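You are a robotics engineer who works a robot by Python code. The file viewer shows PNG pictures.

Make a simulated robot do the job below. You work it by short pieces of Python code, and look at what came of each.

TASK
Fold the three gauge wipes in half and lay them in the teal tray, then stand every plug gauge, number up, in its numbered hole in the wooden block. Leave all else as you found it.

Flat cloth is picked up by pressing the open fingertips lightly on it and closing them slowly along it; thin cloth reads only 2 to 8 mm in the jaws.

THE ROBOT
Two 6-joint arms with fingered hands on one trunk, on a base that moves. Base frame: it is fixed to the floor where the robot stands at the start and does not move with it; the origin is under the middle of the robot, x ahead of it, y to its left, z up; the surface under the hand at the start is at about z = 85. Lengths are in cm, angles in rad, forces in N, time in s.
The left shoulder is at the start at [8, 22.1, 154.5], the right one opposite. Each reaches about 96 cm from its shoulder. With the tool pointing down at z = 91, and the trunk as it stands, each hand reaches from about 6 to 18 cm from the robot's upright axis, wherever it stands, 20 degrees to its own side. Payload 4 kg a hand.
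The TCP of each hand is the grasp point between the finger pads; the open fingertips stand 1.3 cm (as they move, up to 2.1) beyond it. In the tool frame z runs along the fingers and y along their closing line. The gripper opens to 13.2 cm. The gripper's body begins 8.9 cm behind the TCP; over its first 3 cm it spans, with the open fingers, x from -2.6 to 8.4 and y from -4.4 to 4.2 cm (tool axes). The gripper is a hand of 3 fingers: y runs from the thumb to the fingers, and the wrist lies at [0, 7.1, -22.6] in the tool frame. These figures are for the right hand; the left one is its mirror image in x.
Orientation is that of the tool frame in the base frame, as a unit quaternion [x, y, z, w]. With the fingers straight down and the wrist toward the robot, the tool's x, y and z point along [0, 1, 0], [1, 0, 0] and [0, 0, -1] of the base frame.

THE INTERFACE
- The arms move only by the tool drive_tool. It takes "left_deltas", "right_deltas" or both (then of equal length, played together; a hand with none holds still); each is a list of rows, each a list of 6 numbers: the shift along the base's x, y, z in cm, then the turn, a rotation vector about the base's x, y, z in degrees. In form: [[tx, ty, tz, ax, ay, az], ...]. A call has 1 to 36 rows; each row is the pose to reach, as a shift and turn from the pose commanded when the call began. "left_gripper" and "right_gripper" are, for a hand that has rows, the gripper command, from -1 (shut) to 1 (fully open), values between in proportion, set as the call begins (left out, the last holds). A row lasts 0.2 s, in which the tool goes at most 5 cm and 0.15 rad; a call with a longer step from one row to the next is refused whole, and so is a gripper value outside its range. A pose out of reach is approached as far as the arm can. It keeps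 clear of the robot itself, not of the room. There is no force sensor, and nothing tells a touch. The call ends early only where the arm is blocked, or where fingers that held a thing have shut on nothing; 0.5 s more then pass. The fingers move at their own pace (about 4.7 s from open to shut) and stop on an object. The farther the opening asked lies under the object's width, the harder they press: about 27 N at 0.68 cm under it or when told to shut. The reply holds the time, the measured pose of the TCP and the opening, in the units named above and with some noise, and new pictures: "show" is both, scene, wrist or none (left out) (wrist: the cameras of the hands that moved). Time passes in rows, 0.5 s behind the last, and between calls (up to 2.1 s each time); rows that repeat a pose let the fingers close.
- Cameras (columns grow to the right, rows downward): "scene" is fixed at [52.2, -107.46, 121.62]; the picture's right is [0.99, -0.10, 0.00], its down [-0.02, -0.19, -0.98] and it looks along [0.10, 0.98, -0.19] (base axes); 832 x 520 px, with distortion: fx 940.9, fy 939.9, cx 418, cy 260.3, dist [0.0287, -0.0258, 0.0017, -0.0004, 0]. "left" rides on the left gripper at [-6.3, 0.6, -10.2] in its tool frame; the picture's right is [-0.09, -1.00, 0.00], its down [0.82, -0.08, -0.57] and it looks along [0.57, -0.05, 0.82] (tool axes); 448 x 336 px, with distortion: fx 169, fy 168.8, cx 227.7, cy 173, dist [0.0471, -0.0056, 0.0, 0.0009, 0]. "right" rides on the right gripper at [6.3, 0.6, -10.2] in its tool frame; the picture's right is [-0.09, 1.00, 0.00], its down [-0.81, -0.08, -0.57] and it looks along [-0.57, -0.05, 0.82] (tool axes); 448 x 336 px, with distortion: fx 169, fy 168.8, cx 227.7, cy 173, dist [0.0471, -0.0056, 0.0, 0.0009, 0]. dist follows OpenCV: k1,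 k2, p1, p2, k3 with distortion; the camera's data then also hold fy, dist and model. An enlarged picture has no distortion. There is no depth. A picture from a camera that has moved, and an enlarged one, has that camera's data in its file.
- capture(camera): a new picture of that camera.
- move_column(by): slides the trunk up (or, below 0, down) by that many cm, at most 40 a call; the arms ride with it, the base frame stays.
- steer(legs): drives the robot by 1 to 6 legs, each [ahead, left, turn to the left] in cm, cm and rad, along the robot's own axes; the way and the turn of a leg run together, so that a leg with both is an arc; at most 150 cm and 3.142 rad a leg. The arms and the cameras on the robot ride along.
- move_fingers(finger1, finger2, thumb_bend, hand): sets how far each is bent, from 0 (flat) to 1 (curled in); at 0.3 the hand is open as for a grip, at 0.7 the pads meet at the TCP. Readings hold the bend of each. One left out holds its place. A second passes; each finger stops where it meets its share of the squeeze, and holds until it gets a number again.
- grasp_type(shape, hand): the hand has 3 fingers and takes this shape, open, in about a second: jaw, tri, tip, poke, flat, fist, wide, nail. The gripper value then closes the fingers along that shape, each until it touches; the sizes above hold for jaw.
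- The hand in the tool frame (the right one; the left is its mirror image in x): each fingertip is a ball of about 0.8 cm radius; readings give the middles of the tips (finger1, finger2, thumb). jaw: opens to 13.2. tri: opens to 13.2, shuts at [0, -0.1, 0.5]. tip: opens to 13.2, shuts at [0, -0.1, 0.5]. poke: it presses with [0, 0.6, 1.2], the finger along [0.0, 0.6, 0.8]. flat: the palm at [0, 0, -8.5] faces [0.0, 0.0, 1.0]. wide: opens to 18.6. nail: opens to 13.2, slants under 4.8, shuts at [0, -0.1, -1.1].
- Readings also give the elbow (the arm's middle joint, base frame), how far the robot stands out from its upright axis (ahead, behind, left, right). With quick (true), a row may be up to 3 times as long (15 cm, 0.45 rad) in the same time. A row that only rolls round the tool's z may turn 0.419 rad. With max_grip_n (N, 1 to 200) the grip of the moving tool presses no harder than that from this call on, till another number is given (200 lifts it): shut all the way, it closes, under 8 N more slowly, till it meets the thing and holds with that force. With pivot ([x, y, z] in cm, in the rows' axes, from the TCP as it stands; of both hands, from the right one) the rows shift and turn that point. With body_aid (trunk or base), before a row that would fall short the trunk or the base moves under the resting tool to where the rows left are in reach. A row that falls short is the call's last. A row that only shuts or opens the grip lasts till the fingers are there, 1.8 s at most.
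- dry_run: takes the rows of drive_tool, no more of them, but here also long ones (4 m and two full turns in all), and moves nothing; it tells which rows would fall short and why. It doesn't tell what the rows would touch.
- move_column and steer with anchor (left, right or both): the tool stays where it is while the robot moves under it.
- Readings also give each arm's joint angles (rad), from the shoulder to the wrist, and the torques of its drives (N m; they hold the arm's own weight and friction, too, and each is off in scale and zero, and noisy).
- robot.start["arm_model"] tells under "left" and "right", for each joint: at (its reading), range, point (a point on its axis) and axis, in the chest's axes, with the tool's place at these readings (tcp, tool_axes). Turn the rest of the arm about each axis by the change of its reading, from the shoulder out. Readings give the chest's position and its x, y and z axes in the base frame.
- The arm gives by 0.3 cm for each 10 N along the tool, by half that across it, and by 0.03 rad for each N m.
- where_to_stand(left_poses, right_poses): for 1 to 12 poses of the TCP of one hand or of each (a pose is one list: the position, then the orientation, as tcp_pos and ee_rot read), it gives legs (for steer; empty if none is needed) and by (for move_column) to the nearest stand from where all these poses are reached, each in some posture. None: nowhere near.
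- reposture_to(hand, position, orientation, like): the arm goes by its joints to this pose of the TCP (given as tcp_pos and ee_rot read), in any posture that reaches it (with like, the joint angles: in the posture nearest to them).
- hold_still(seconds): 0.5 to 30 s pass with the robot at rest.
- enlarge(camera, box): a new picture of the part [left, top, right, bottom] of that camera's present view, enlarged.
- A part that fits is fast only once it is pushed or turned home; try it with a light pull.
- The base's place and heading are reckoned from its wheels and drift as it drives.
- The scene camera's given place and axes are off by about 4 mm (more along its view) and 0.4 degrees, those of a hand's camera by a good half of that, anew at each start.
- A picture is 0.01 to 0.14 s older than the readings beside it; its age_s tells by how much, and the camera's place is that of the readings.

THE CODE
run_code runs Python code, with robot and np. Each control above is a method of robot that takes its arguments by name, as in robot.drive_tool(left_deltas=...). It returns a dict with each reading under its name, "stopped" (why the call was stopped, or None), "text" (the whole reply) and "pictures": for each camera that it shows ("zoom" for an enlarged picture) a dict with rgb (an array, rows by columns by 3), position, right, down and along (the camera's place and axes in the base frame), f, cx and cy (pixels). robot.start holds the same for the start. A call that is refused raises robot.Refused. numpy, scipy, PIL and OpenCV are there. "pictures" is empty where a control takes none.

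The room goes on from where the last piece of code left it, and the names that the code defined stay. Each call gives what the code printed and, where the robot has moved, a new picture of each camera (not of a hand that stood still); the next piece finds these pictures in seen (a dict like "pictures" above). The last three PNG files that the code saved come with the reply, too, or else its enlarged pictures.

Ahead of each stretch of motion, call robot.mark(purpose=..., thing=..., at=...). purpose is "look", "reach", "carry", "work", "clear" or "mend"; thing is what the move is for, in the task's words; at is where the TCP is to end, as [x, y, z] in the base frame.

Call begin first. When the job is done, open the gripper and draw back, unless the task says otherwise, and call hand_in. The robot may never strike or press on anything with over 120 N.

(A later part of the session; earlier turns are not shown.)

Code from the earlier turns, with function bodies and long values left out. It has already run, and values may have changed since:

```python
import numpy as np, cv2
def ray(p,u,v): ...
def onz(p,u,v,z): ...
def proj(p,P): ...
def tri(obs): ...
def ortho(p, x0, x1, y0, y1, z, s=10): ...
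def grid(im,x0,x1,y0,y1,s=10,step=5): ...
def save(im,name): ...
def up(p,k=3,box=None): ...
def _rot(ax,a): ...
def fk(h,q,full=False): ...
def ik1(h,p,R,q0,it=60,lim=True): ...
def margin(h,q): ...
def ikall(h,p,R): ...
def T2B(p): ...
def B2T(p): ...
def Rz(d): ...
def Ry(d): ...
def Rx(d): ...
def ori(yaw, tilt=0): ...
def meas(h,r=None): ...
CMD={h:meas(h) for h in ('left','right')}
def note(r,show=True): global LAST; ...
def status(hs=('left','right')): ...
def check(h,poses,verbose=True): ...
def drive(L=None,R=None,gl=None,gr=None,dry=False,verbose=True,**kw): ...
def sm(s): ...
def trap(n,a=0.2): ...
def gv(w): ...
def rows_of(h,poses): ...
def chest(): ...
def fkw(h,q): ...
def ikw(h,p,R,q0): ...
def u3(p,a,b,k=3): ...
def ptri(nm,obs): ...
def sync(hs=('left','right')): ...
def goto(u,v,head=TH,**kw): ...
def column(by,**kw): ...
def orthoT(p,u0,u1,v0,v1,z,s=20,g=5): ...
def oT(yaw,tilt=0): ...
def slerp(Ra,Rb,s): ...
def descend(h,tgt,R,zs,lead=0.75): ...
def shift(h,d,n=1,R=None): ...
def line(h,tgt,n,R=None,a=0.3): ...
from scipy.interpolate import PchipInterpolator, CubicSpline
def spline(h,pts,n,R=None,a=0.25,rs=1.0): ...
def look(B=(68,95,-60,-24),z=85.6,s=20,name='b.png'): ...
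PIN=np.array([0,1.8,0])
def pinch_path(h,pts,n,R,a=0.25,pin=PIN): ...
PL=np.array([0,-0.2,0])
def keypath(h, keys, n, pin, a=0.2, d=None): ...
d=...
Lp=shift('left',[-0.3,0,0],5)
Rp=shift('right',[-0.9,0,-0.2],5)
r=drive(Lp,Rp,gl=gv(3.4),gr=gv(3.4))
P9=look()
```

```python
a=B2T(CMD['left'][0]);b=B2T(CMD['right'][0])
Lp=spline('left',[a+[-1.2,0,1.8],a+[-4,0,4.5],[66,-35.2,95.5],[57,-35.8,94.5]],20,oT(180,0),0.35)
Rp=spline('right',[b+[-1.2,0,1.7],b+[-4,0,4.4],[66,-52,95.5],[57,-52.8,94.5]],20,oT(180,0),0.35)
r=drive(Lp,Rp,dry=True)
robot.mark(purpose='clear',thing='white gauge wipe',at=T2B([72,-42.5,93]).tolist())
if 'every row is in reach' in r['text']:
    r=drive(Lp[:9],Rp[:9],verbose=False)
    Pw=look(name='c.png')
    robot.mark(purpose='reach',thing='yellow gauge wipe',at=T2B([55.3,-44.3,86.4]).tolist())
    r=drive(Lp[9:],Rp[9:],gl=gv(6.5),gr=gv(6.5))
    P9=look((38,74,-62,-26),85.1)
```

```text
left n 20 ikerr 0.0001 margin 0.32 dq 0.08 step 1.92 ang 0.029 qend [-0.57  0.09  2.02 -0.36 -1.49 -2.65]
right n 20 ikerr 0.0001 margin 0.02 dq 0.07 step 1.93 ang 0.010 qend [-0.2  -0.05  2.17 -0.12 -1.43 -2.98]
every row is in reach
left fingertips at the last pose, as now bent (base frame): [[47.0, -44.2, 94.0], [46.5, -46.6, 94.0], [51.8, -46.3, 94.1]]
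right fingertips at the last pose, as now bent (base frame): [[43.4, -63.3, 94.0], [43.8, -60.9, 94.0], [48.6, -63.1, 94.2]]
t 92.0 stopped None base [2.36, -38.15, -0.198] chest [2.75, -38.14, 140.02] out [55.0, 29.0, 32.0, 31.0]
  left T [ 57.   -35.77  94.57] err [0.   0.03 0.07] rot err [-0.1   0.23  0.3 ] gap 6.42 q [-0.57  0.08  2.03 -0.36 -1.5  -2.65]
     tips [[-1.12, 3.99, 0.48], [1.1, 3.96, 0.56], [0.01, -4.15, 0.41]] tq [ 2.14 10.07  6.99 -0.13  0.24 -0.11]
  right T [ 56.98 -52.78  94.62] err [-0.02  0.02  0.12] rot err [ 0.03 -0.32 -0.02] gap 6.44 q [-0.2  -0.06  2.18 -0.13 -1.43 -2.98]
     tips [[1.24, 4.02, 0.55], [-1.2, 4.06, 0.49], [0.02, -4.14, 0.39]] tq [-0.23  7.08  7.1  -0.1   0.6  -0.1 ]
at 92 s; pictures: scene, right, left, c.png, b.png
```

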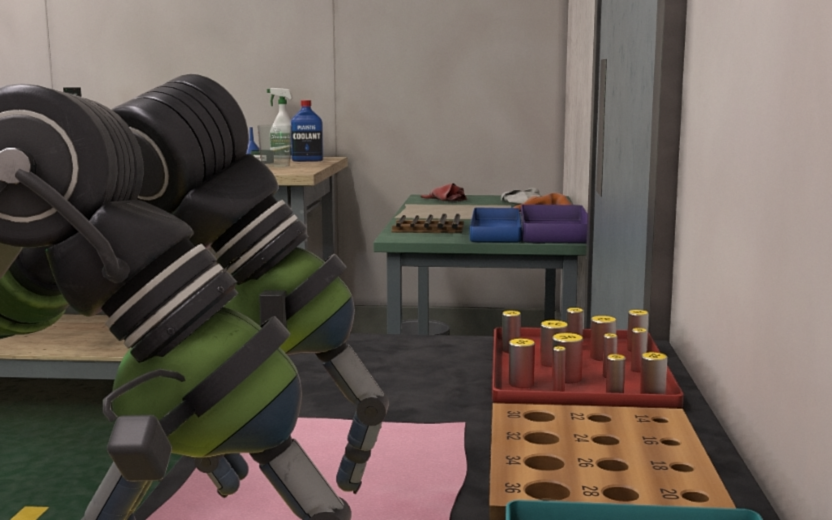

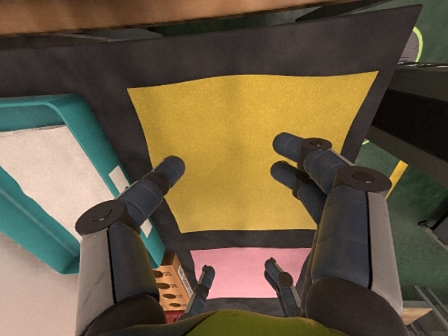

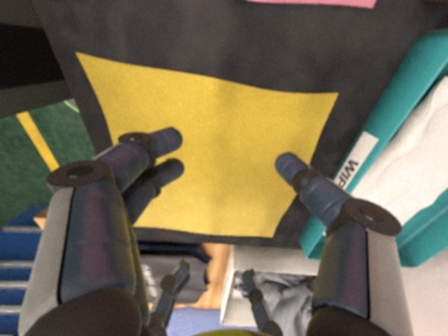

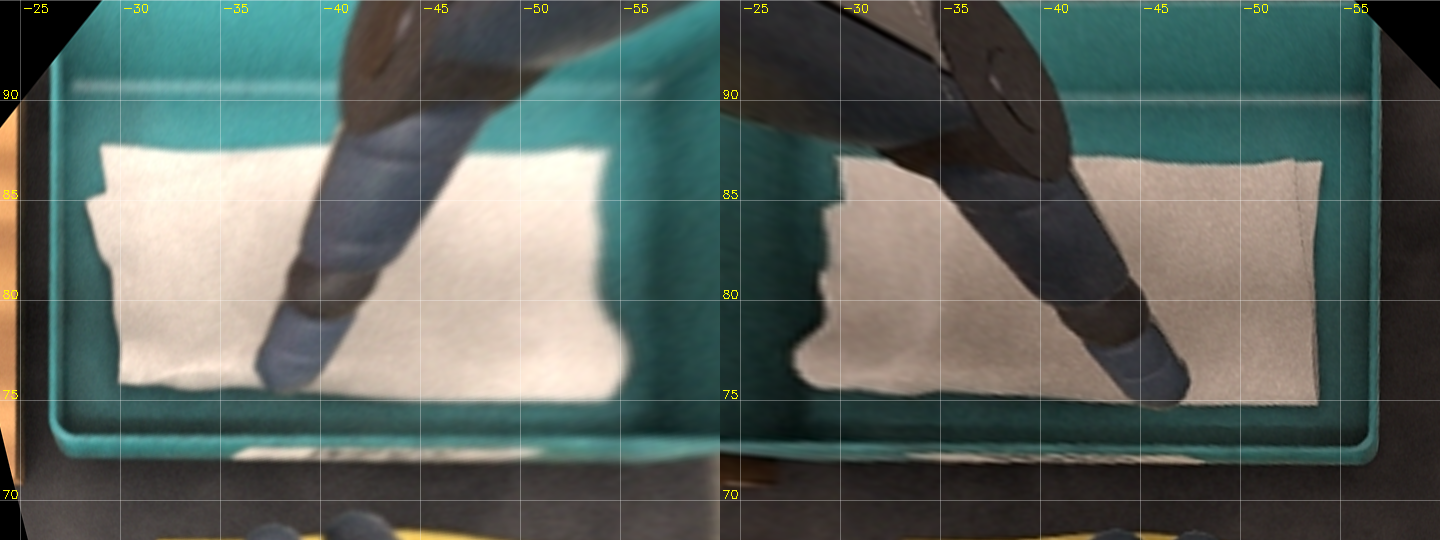

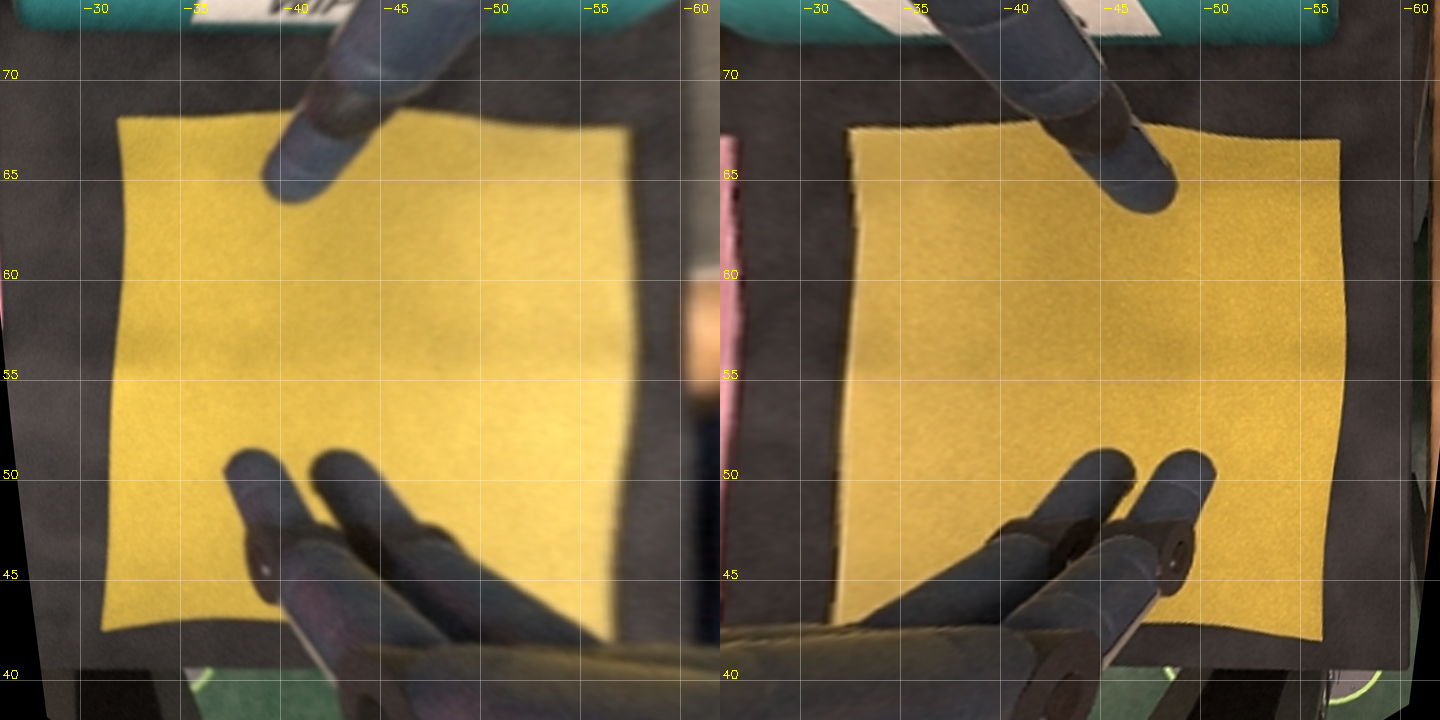

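```python
fr=[0.08,0.27,0.5,0.72,0.87,0.95,0.99,1]
Lp=descend('left',[55.55,-36.0,86.4],oT(180),fr,0.65);Rp=descend('right',[55.05,-53.0,86.4],oT(179),fr,0.65)
check('left',Lp);check('right',Rp)
r=drive(Lp,Rp)
print(meas('left')[0][2],meas('right')[0][2])
```

```text
left n 8 ikerr 0.0001 margin 0.40 dq 0.05 step 1.91 ang 0.000 qend [-0.59 -0.    1.87 -0.39 -1.28 -2.55]
right n 8 ikerr 0.0001 margin 0.05 dq 0.06 step 1.94 ang 0.005 qend [-0.21 -0.16  2.03 -0.15 -1.19 -2.92]
t 93.8 stopped None base [2.36, -38.15, -0.198] chest [2.72, -38.13, 140.02] out [53.0, 29.0, 32.0, 31.0]
  left T [ 55.49 -36.02  86.49] err [-0.06 -0.02  0.09] rot err [-0.1   0.23  0.3 ] gap 6.42 q [-0.59 -0.01  1.89 -0.39 -1.29 -2.54]
     tips [[-1.12, 3.99, 0.48], [1.1, 3.96, 0.56], [0.01, -4.15, 0.41]] tq [ 1.75  8.72  6.62 -0.24  0.33 -0.01]
  right T [ 54.99 -53.02  86.53] err [-0.06 -0.02  0.13] rot err [-0.01  0.16  0.08] gap 6.44 q [-0.21 -0.17  2.05 -0.15 -1.2  -2.92]
     tips [[1.24, 4.02, 0.55], [-1.2, 4.06, 0.49], [0.02, -4.14, 0.39]] tq [-1.32  5.32  7.55  0.04  0.45  0.2 ]
86.49 86.53
at 94 s; pictures: scene, right, left
```

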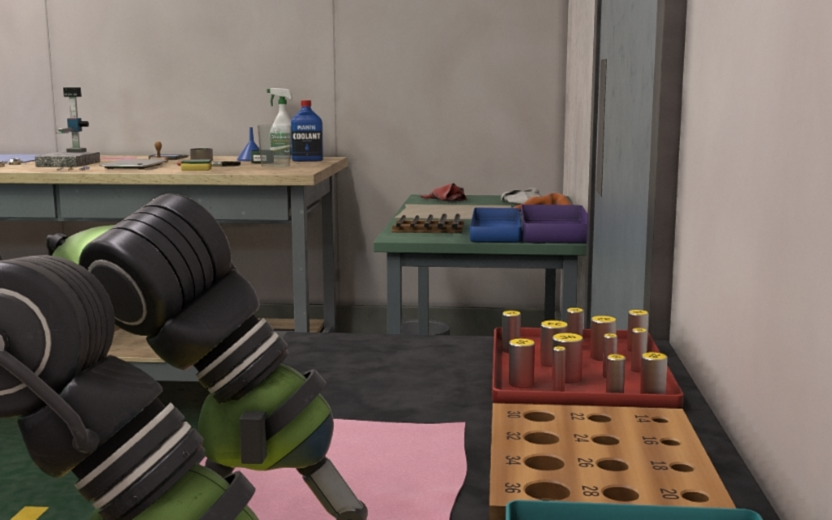

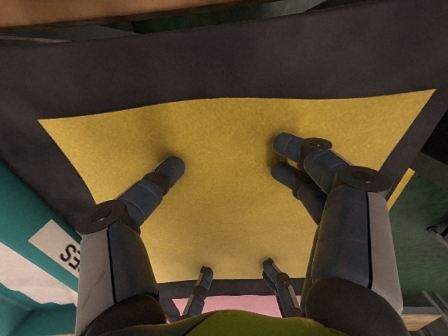

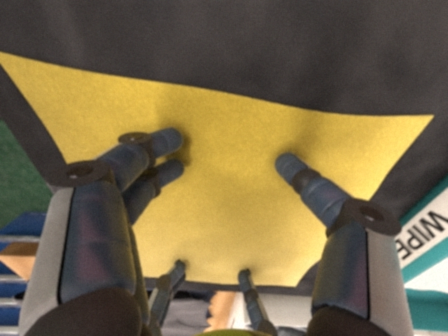

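```python
robot.mark(purpose='work',thing='yellow gauge wipe',at=T2B([55.3,-44.5,86.3]).tolist())
Lp=shift('left',[0,0,-0.08])*10;Rp=shift('right',[0,0,-0.11])*10
r=drive(Lp,Rp,gl=-1,gr=-1)
print(r['left_bend'],r['right_bend'])
P9={c:robot.capture(camera=c)['pictures'][c] for c in ('left','right')}
save(np.hstack([up(P9['left'],3,(110,50,350,316)),up(P9['right'],3,(110,50,350,316))]),'a.png')
```

```text
t 96.3 stopped None base [2.37, -38.15, -0.198] chest [2.74, -38.12, 140.02] out [52.0, 29.0, 32.0, 31.0]
  left T [ 55.67 -36.01  86.6 ] err [ 0.12 -0.01  0.28] rot err [-0.32 -0.03  0.3 ] gap 0.23 q [-0.59 -0.01  1.89 -0.39 -1.29 -2.54]
     tips [[-1.2, 1.29, 0.65], [1.22, 1.07, 0.42], [-0.05, -1.1, 0.45]] tq [ 1.62  4.86  4.47  0.2  -0.6  -0.26]
  right T [ 55.15 -52.95  86.57] err [0.1  0.05 0.28] rot err [ 0.09 -0.07  0.15] gap 1.75 q [-0.21 -0.17  2.05 -0.15 -1.19 -2.92]
     tips [[1.18, 1.98, 0.48], [-1.14, 2.32, 0.49], [0.0, -1.41, 0.54]] tq [-0.14  3.02  6.28 -0.23 -0.11  0.04]
[0.67, 0.68, 0.7] [0.62, 0.61, 0.68]
at 98 s; pictures: scene, right, left, a.png
```

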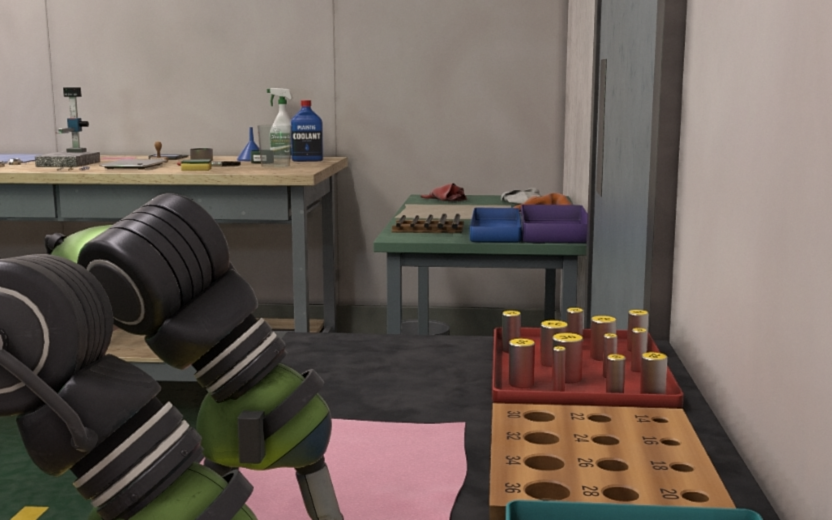

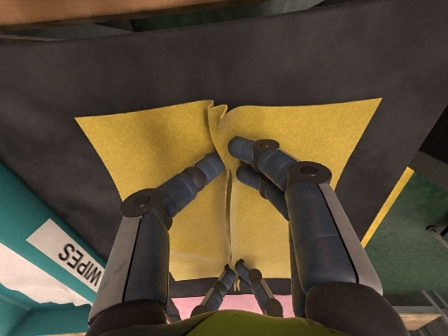

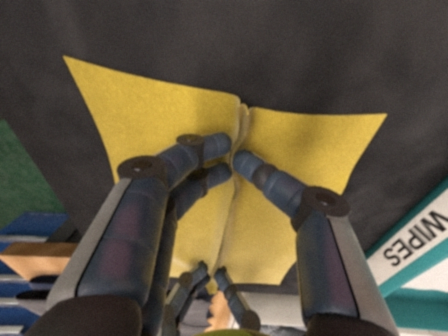

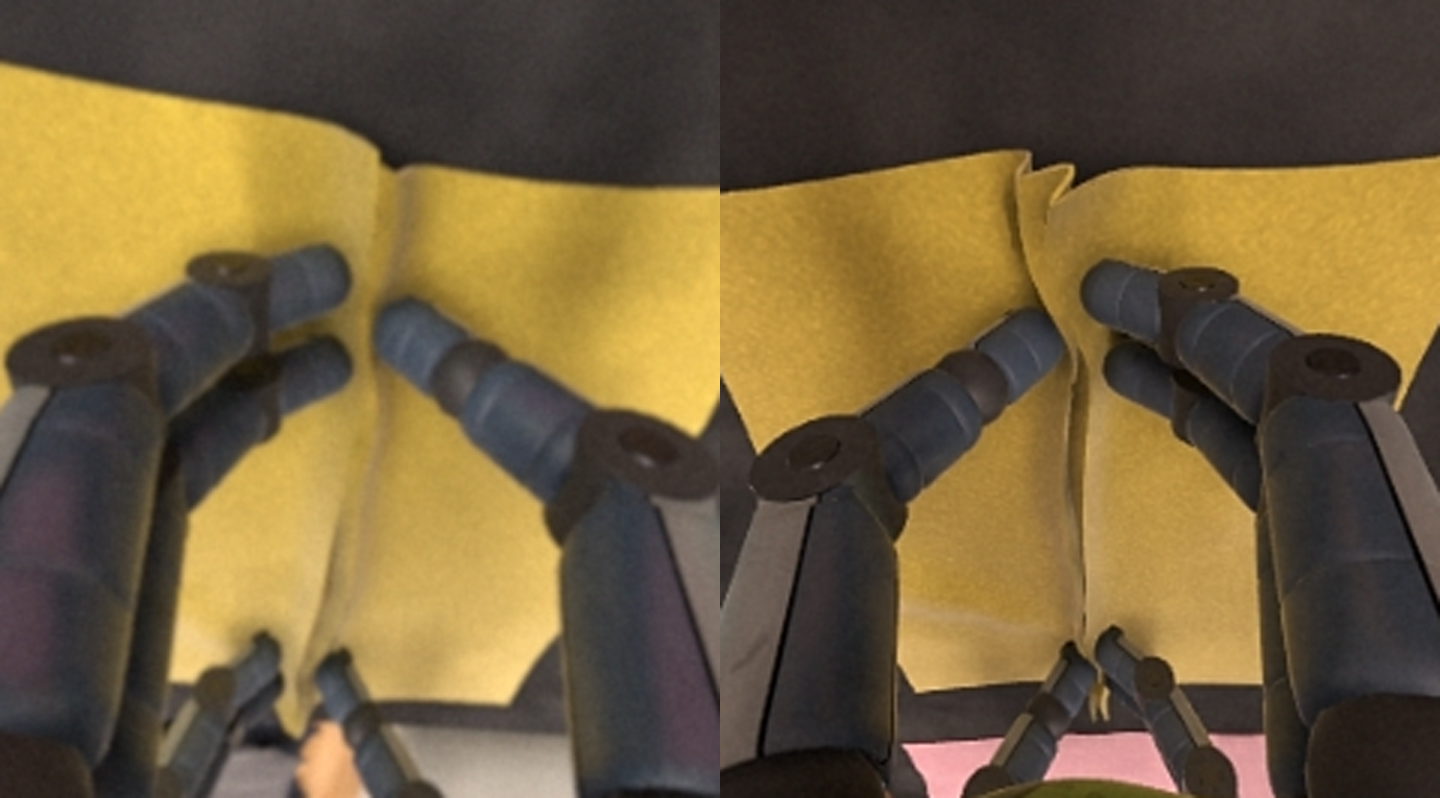

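```python
Lp=shift('left',[0,0,0.2])*5;Rp=shift('right',[0,0,0.22])*5
r=drive(Lp,Rp,gl=-1,gr=-1)
print(r['left_bend'],r['right_bend'])
za=robot.enlarge(camera='right',box=[170,85,300,215])['pictures']['zoom']
zb=robot.enlarge(camera='left',box=[170,85,300,215])['pictures']['zoom']
save(np.hstack([up(zb,1.6),up(za,1.6)]),'a.png')
```

```text
t 98.7 stopped None base [2.37, -38.15, -0.198] chest [2.73, -38.13, 140.01] out [52.0, 29.0, 32.0, 31.0]
  left T [ 55.52 -36.03  86.6 ] err [-0.03 -0.03  0.08] rot err [-0.18  0.15  0.3 ] gap 0.05 q [-0.59 -0.01  1.89 -0.39 -1.3  -2.54]
     tips [[-1.15, 0.68, 0.55], [1.21, 0.42, 0.44], [0.04, -1.08, 0.34]] tq [ 1.62  8.47  6.65 -0.37  0.16 -0.2 ]
  right T [ 55.06 -52.97  86.6 ] err [0.01 0.03 0.09] rot err [0.   0.   0.08] gap 0.46 q [-0.21 -0.17  2.05 -0.15 -1.2  -2.92]
     tips [[1.17, 0.57, 0.58], [-1.13, 1.01, 0.44], [-0.01, -0.74, 0.18]] tq [ 0.12  5.14  6.79 -0.42  0.47 -0.15]
[0.7, 0.71, 0.68] [0.71, 0.7, 0.69]
at 99 s; pictures: scene, a.png
```

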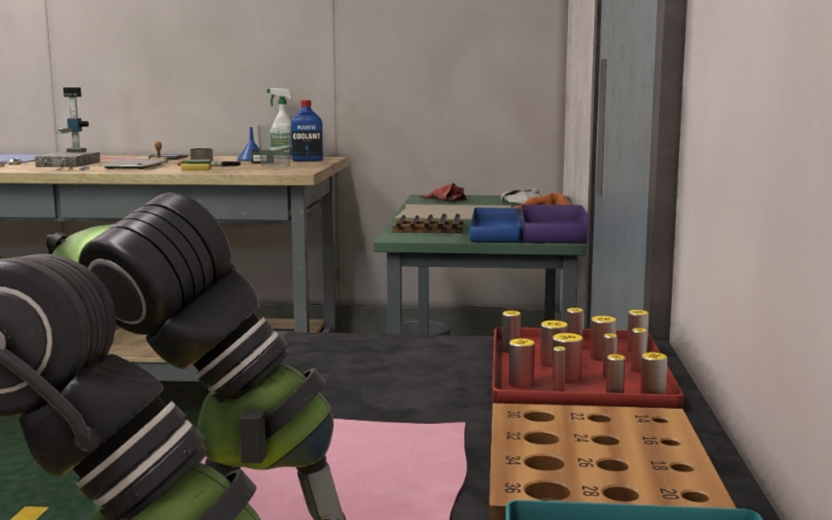

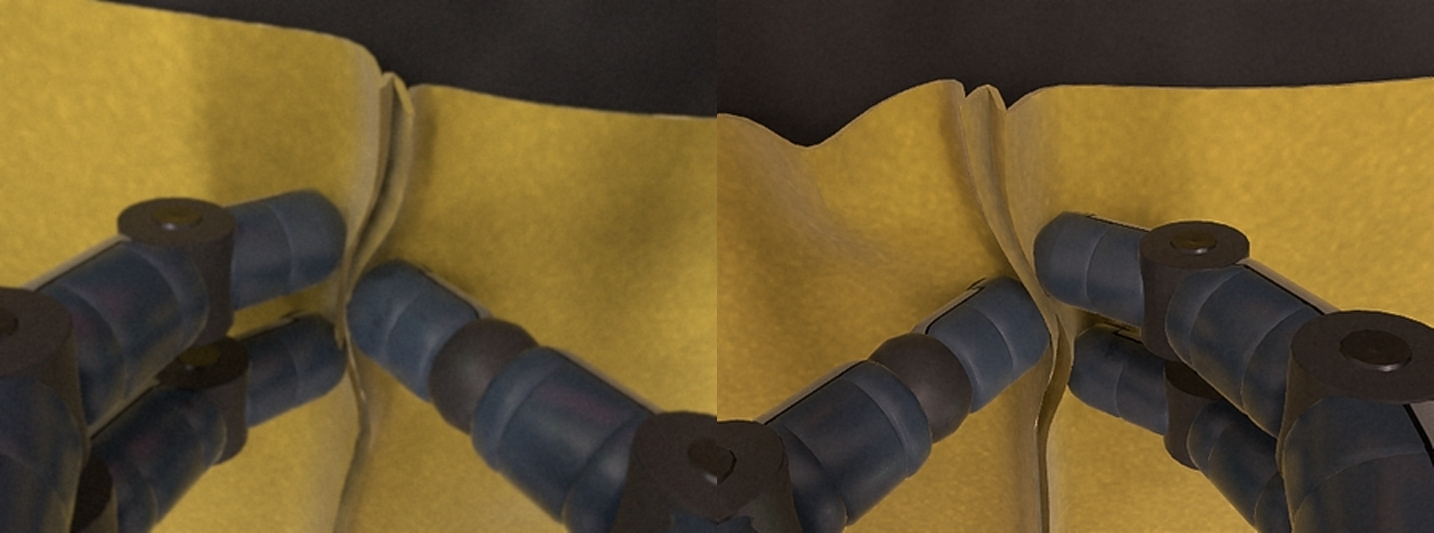

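```python
robot.mark(purpose='work',thing='yellow gauge wipe',at=T2B([62,-42,98.5]).tolist())
Lp=spline('left',[[55.5,-36.25,89],[55.6,-36.0,94.5],[57.5,-35.0,98.0],[63,-33.7,98.3]],20,oT(184,0),0.3)
Rp=spline('right',[[55.2,-52.75,89],[55.4,-52.4,94.5],[57.5,-51.4,98.0],[63,-50.1,98.3]],20,oT(174,0),0.3)
print([round(float(np.linalg.norm(a[0]-b[0])),1) for a,b in zip(Lp,Rp)])
check('left',Lp);check('right',Rp)
r=drive(Lp,Rp)
P9=look((50,77,-60,-24),88)
save(np.hstack([up(P9['left'],3,(110,30,350,316)),up(P9['right'],3,(110,30,350,316))]),'a.png')
```

```text
[17.0, 16.9, 16.8, 16.6, 16.5, 16.4, 16.4, 16.4, 16.4, 16.4, 16.4, 16.4, 16.4, 16.4, 16.4, 16.4, 16.4, 16.4, 16.4, 16.4]
left n 20 ikerr 0.0001 margin 0.29 dq 0.04 step 1.51 ang 0.007 qend [-0.46  0.24  1.93 -0.33 -1.55 -2.71]
right n 20 ikerr 0.0001 margin 0.08 dq 0.04 step 1.51 ang 0.009 qend [-0.25  0.17  2.03 -0.22 -1.53 -2.86]
t 103.0 stopped None base [2.36, -38.15, -0.198] chest [2.85, -38.14, 140.01] out [59.0, 29.0, 32.0, 31.0]
  left T [ 62.95 -33.7   98.37] err [-0.05 -0.    0.07] rot err [-0.23 -0.11 -0.28] gap 0.05 q [-0.46  0.23  1.96 -0.34 -1.56 -2.71]
     tips [[-1.15, 0.68, 0.55], [1.21, 0.42, 0.44], [-0.03, -1.09, 0.31]] tq [ 3.17 13.32  6.22 -0.77  0.16 -0.49]
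  right T [ 62.92 -50.02  98.41] err [-0.08  0.08  0.11] rot err [-0.01  0.16  0.02] gap 0.35 q [-0.26  0.16  2.05 -0.23 -1.55 -2.86]
     tips [[1.28, 0.6, 0.42], [-1.27, 0.61, 0.31], [-0.01, -0.72, 0.23]] tq [ 0.71 11.05  6.23 -0.96  0.4  -0.11]
at 104 s; pictures: scene, right, left, b.png, a.png
```

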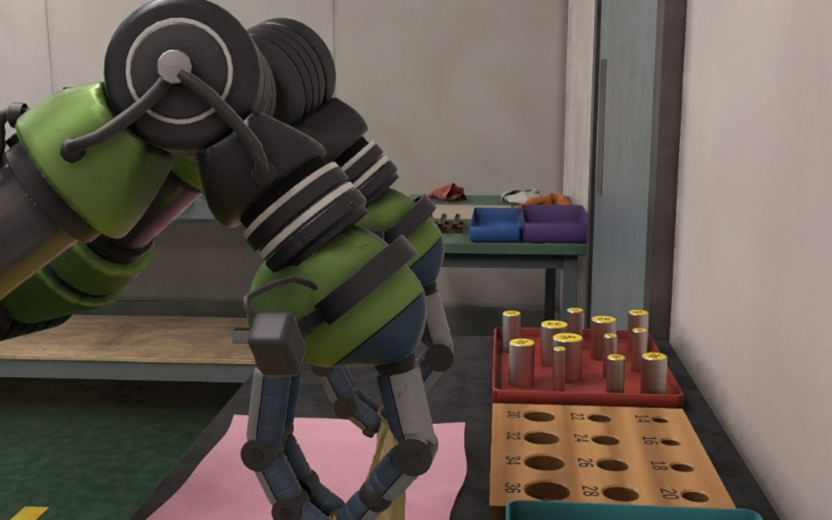

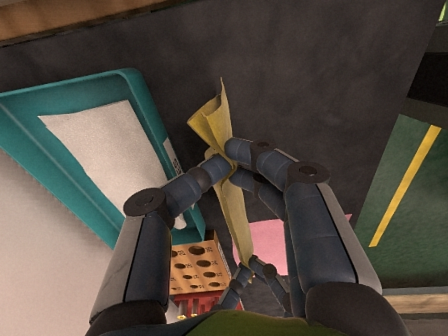

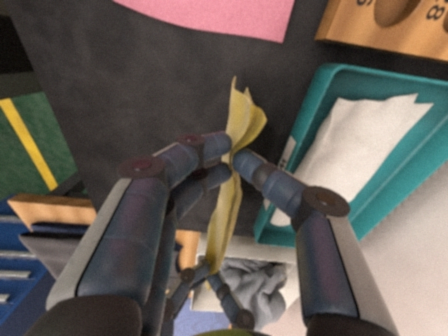

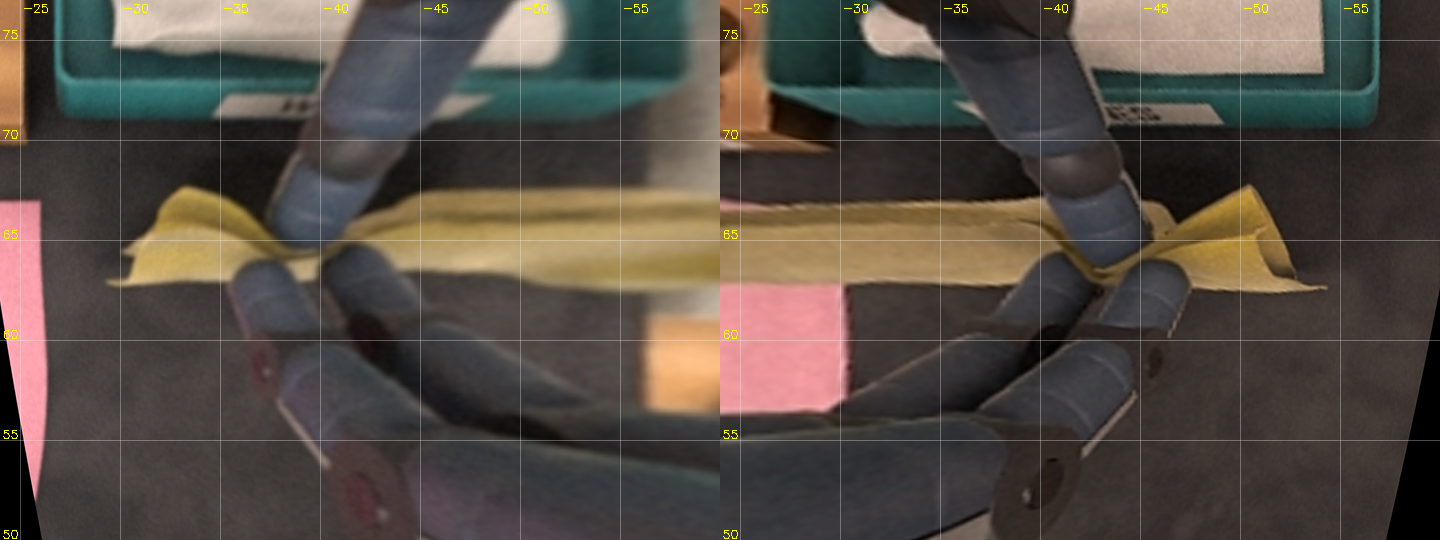

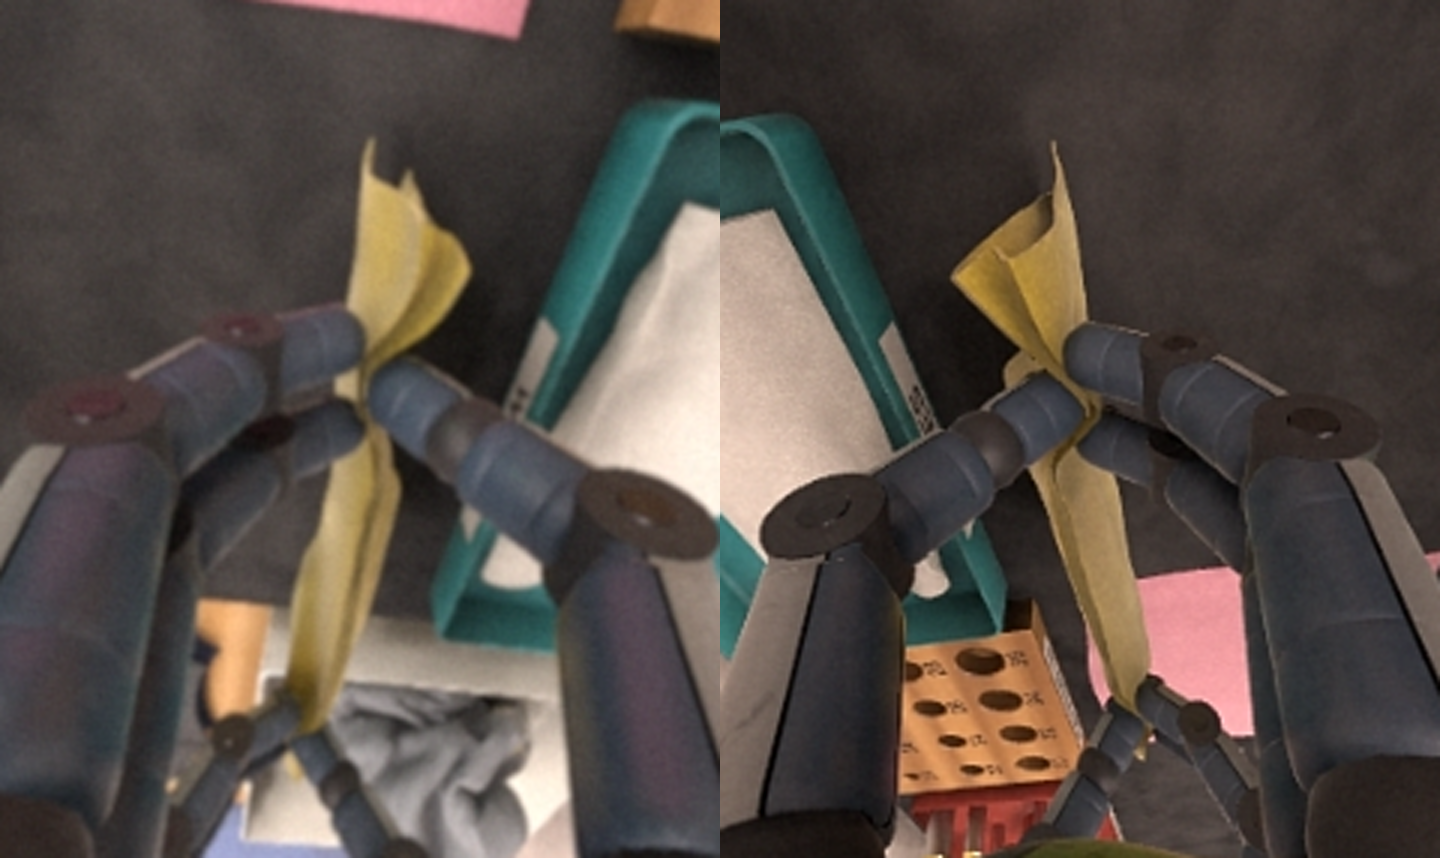

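```python
robot.mark(purpose='carry',thing='yellow gauge wipe',at=T2B([84.5,-41.9,88.7]).tolist())
pth=[(68,96.3),(72.5,94.3),(76,92.1),(79.5,90.3),(82.3,89.3),(84.5,88.7)]
Lp=spline('left',[[u,-33.9,z] for u,z in pth],20,oT(186,0),0.25)
Rp=spline('right',[[u,-49.85,z] for u,z in pth],20,oT(173,0),0.25)
r=drive(Lp,Rp,dry=True)
if 'every row is in reach' in r['text']:
    r=drive(Lp,Rp)
    P9=look(z=86)
    save(np.hstack([up(P9['left'],3,(80,30,320,316)),up(P9['right'],3,(140,30,380,316))]),'a.png')
```

```text
left n 20 ikerr 0.0001 margin 0.29 dq 0.10 step 1.58 ang 0.003 qend [-0.31  0.77  0.77 -0.34 -0.92 -2.6 ]
right n 20 ikerr 0.0001 margin 0.14 dq 0.09 step 1.58 ang 0.002 qend [-0.17  0.69  0.93 -0.23 -0.95 -2.79]
every row is in reach
left fingertips at the last pose, as now bent (base frame): [[76.0, -47.9, 88.2], [76.1, -50.3, 88.2], [77.6, -49.2, 88.3]]
right fingertips at the last pose, as now bent (base frame): [[72.7, -65.8, 88.4], [73.3, -63.5, 88.5], [74.3, -65.1, 88.6]]
t 108.1 stopped None base [2.36, -38.15, -0.198] chest [3.04, -38.19, 140.01] out [81.0, 29.0, 31.0, 30.0]
  left T [ 84.55 -33.89  88.7 ] err [0.05 0.01 0.  ] rot err [0.3  0.21 0.15] gap 0.05 q [-0.31  0.75  0.82 -0.34 -0.95 -2.61]
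     tips [[-1.15, 0.68, 0.55], [1.21, 0.42, 0.44], [-0.03, -1.09, 0.31]] tq [ 1.71 22.33  6.92 -0.29  0.38 -0.09]
  right T [ 84.51 -49.79  88.7 ] err [0.01 0.06 0.  ] rot err [0.07 0.25 0.03] gap 0.35 q [-0.18  0.67  0.97 -0.22 -0.98 -2.79]
     tips [[1.28, 0.6, 0.42], [-1.18, 0.63, 0.26], [-0.01, -0.72, 0.23]] tq [ 0.09 20.55  7.64 -0.3   0.57  0.06]
at 108 s; pictures: scene, right, left, b.png, a.png
```

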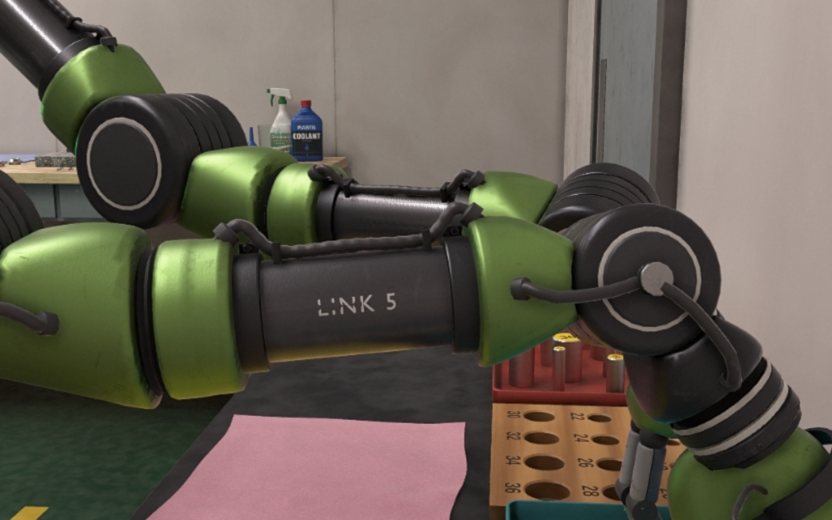

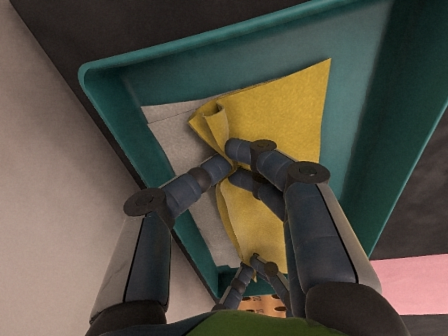

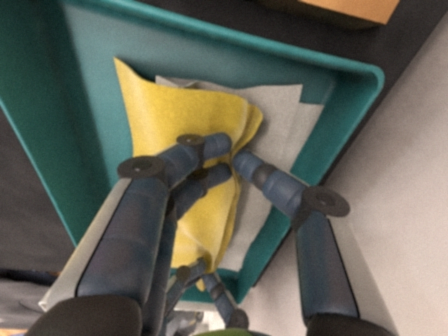

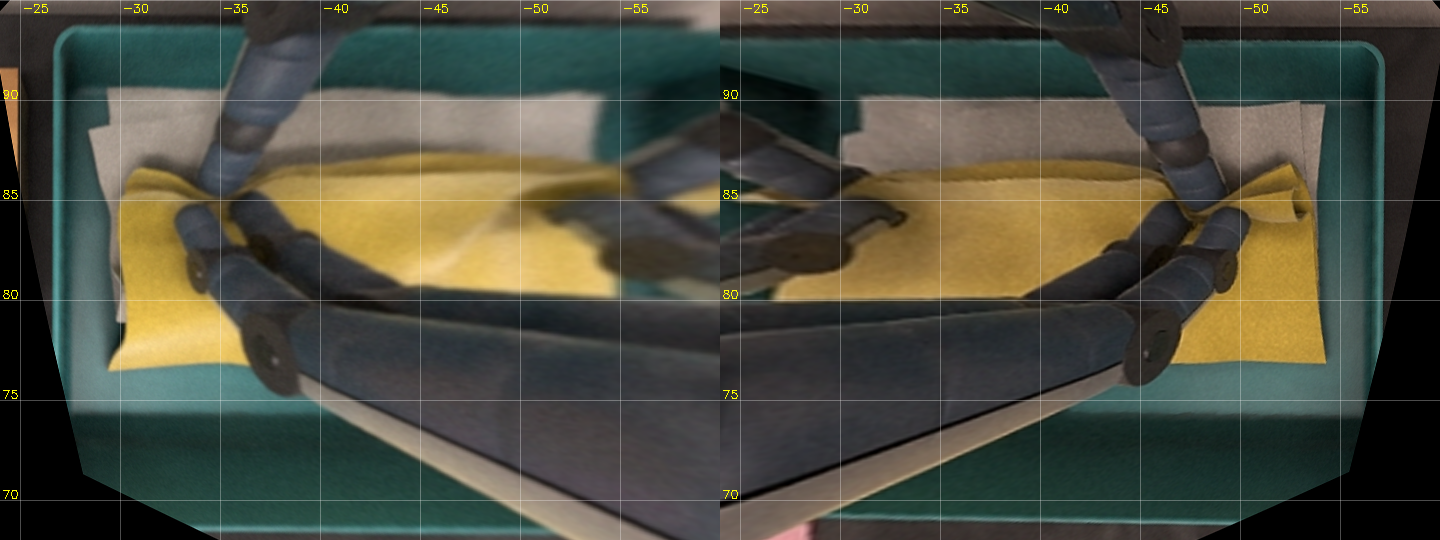

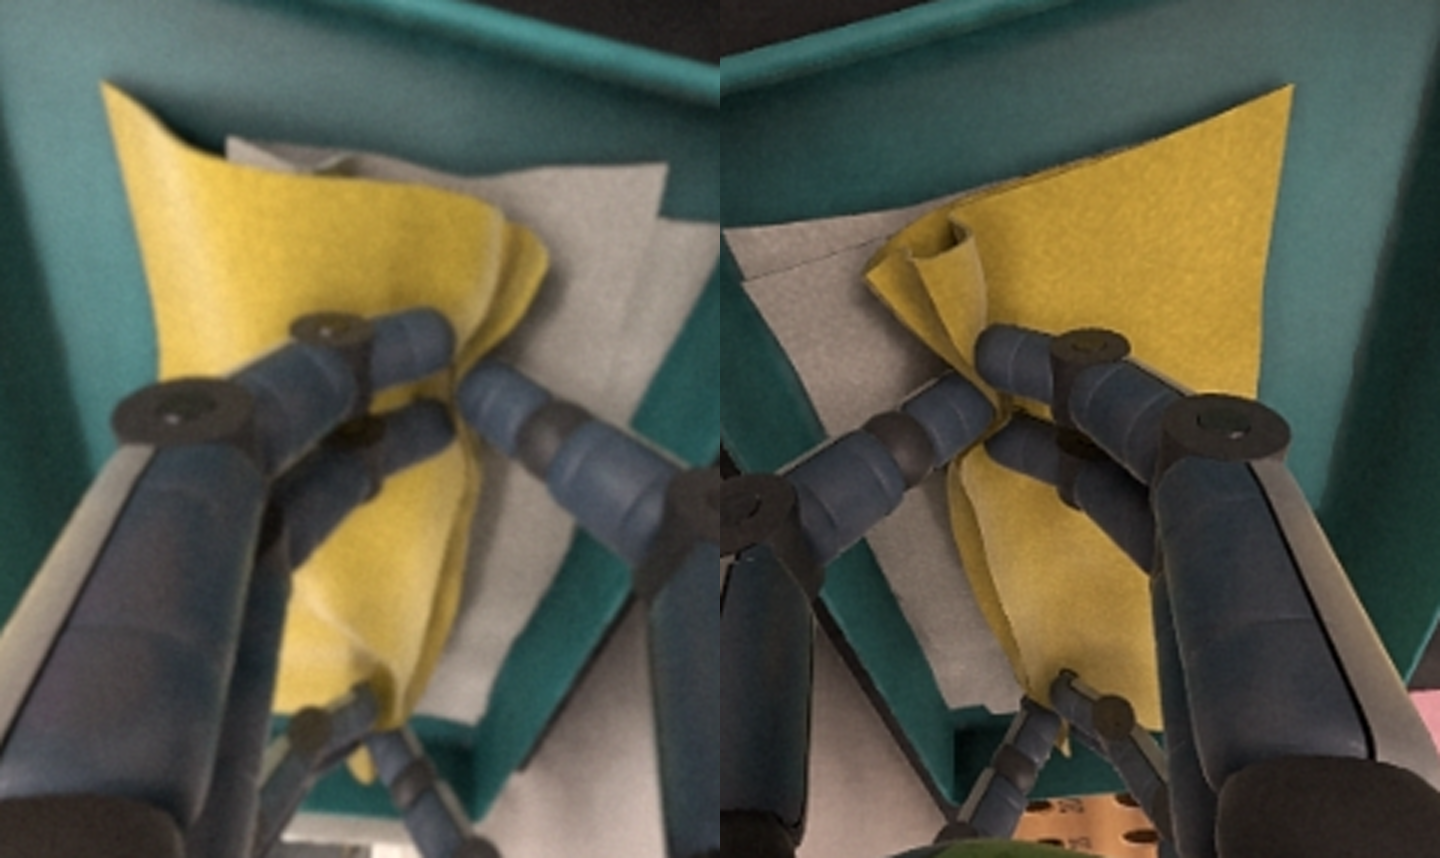

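```python
robot.mark(purpose='clear',thing='yellow gauge wipe',at=T2B([85,-42,89.2]).tolist())
Lp=shift('left',[0.6,0,0.5],6);Rp=shift('right',[0.6,0,0.5],6)
r=drive(Lp,Rp,gl=gv(5),gr=gv(5))
P9=look(z=86)
save(np.hstack([up(P9['left'],3,(80,30,320,316)),up(P9['right'],3,(140,30,380,316))]),'a.png')
```

```text
t 109.8 stopped None base [2.36, -38.15, -0.198] chest [3.05, -38.19, 140.01] out [83.0, 29.0, 31.0, 30.0]
  left T [ 85.12 -33.9   89.17] err [ 0.02 -0.   -0.03] rot err [0.3  0.21 0.15] gap 5.06 q [-0.31  0.77  0.8  -0.34 -0.95 -2.61]
     tips [[-1.1, 3.28, 0.5], [1.23, 3.28, 0.52], [-0.05, -3.44, 0.29]] tq [ 1.35 22.45  7.79 -0.15  0.29 -0.15]
  right T [ 85.13 -49.86  89.27] err [ 0.03 -0.01  0.07] rot err [-0.01  0.16  0.03] gap 5.06 q [-0.17  0.69  0.95 -0.22 -0.98 -2.79]
     tips [[1.17, 3.29, 0.56], [-1.17, 3.35, 0.44], [0.01, -3.36, 0.4]] tq [ 0.16 20.39  7.56 -0.1   0.47  0.  ]
at 110 s; pictures: scene, right, left, b.png, a.png
```

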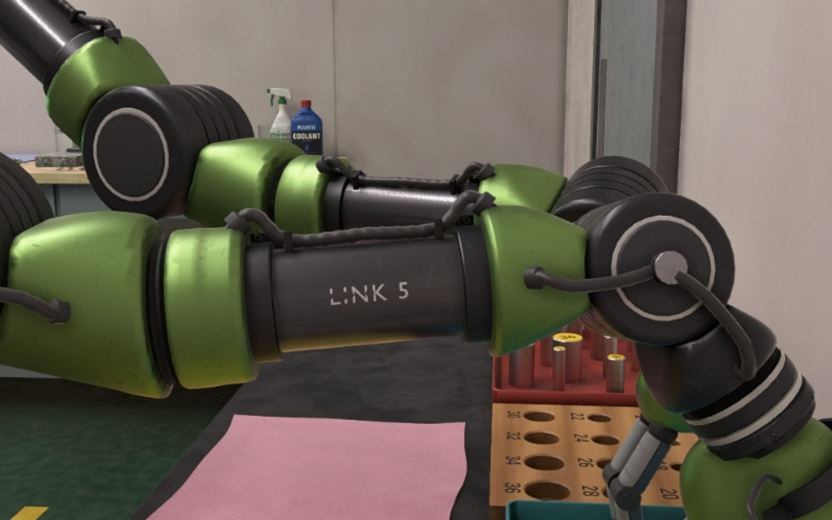

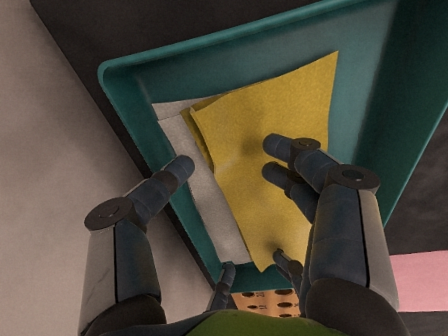

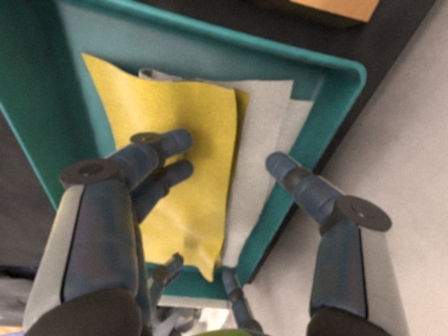

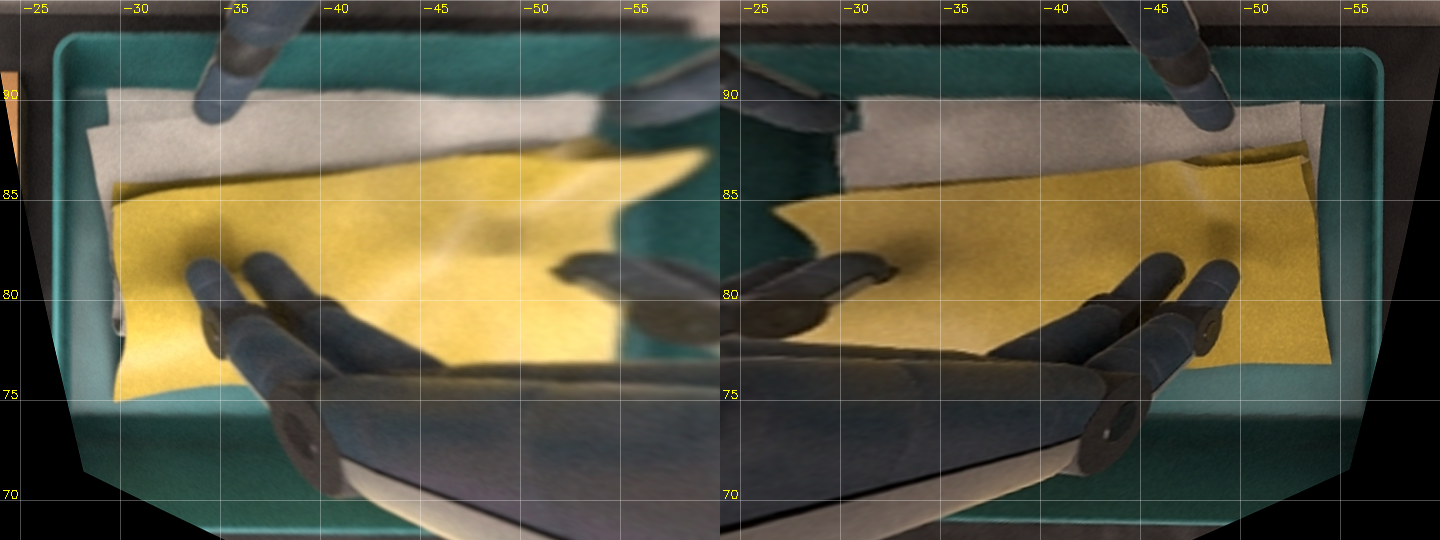

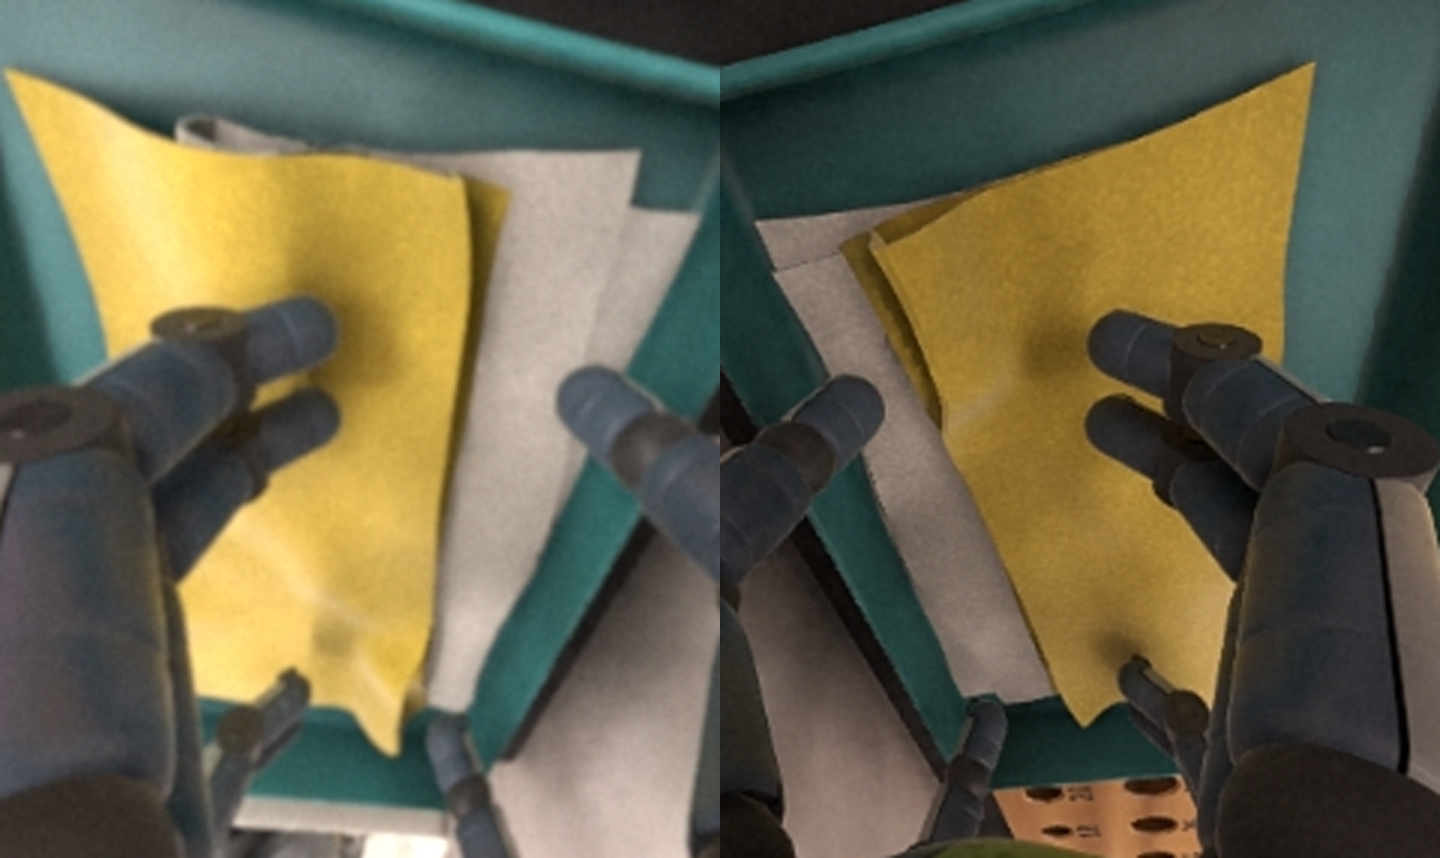

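```python
za=robot.enlarge(camera='right',box=[165,75,265,165])['pictures']['zoom']
zb=robot.enlarge(camera='left',box=[175,60,275,150])['pictures']['zoom']
save(np.hstack([up(zb,1.6),up(za,1.6)]),'a.png')
za=robot.enlarge(camera='right',box=[250,40,360,130])['pictures']['zoom']
zb=robot.enlarge(camera='left',box=[75,40,185,130])['pictures']['zoom']
save(np.hstack([up(zb,1.6),up(za,1.6)]),'b.png')
za=robot.enlarge(camera='right',box=[220,225,320,300])['pictures']['zoom']
zb=robot.enlarge(camera='left',box=[135,225,245,300])['pictures']['zoom']
save(np.hstack([up(zb,1.6),up(za,1.6)]),'c.png')
```

```text
at 110 s; pictures: a.png, b.png, c.png
```

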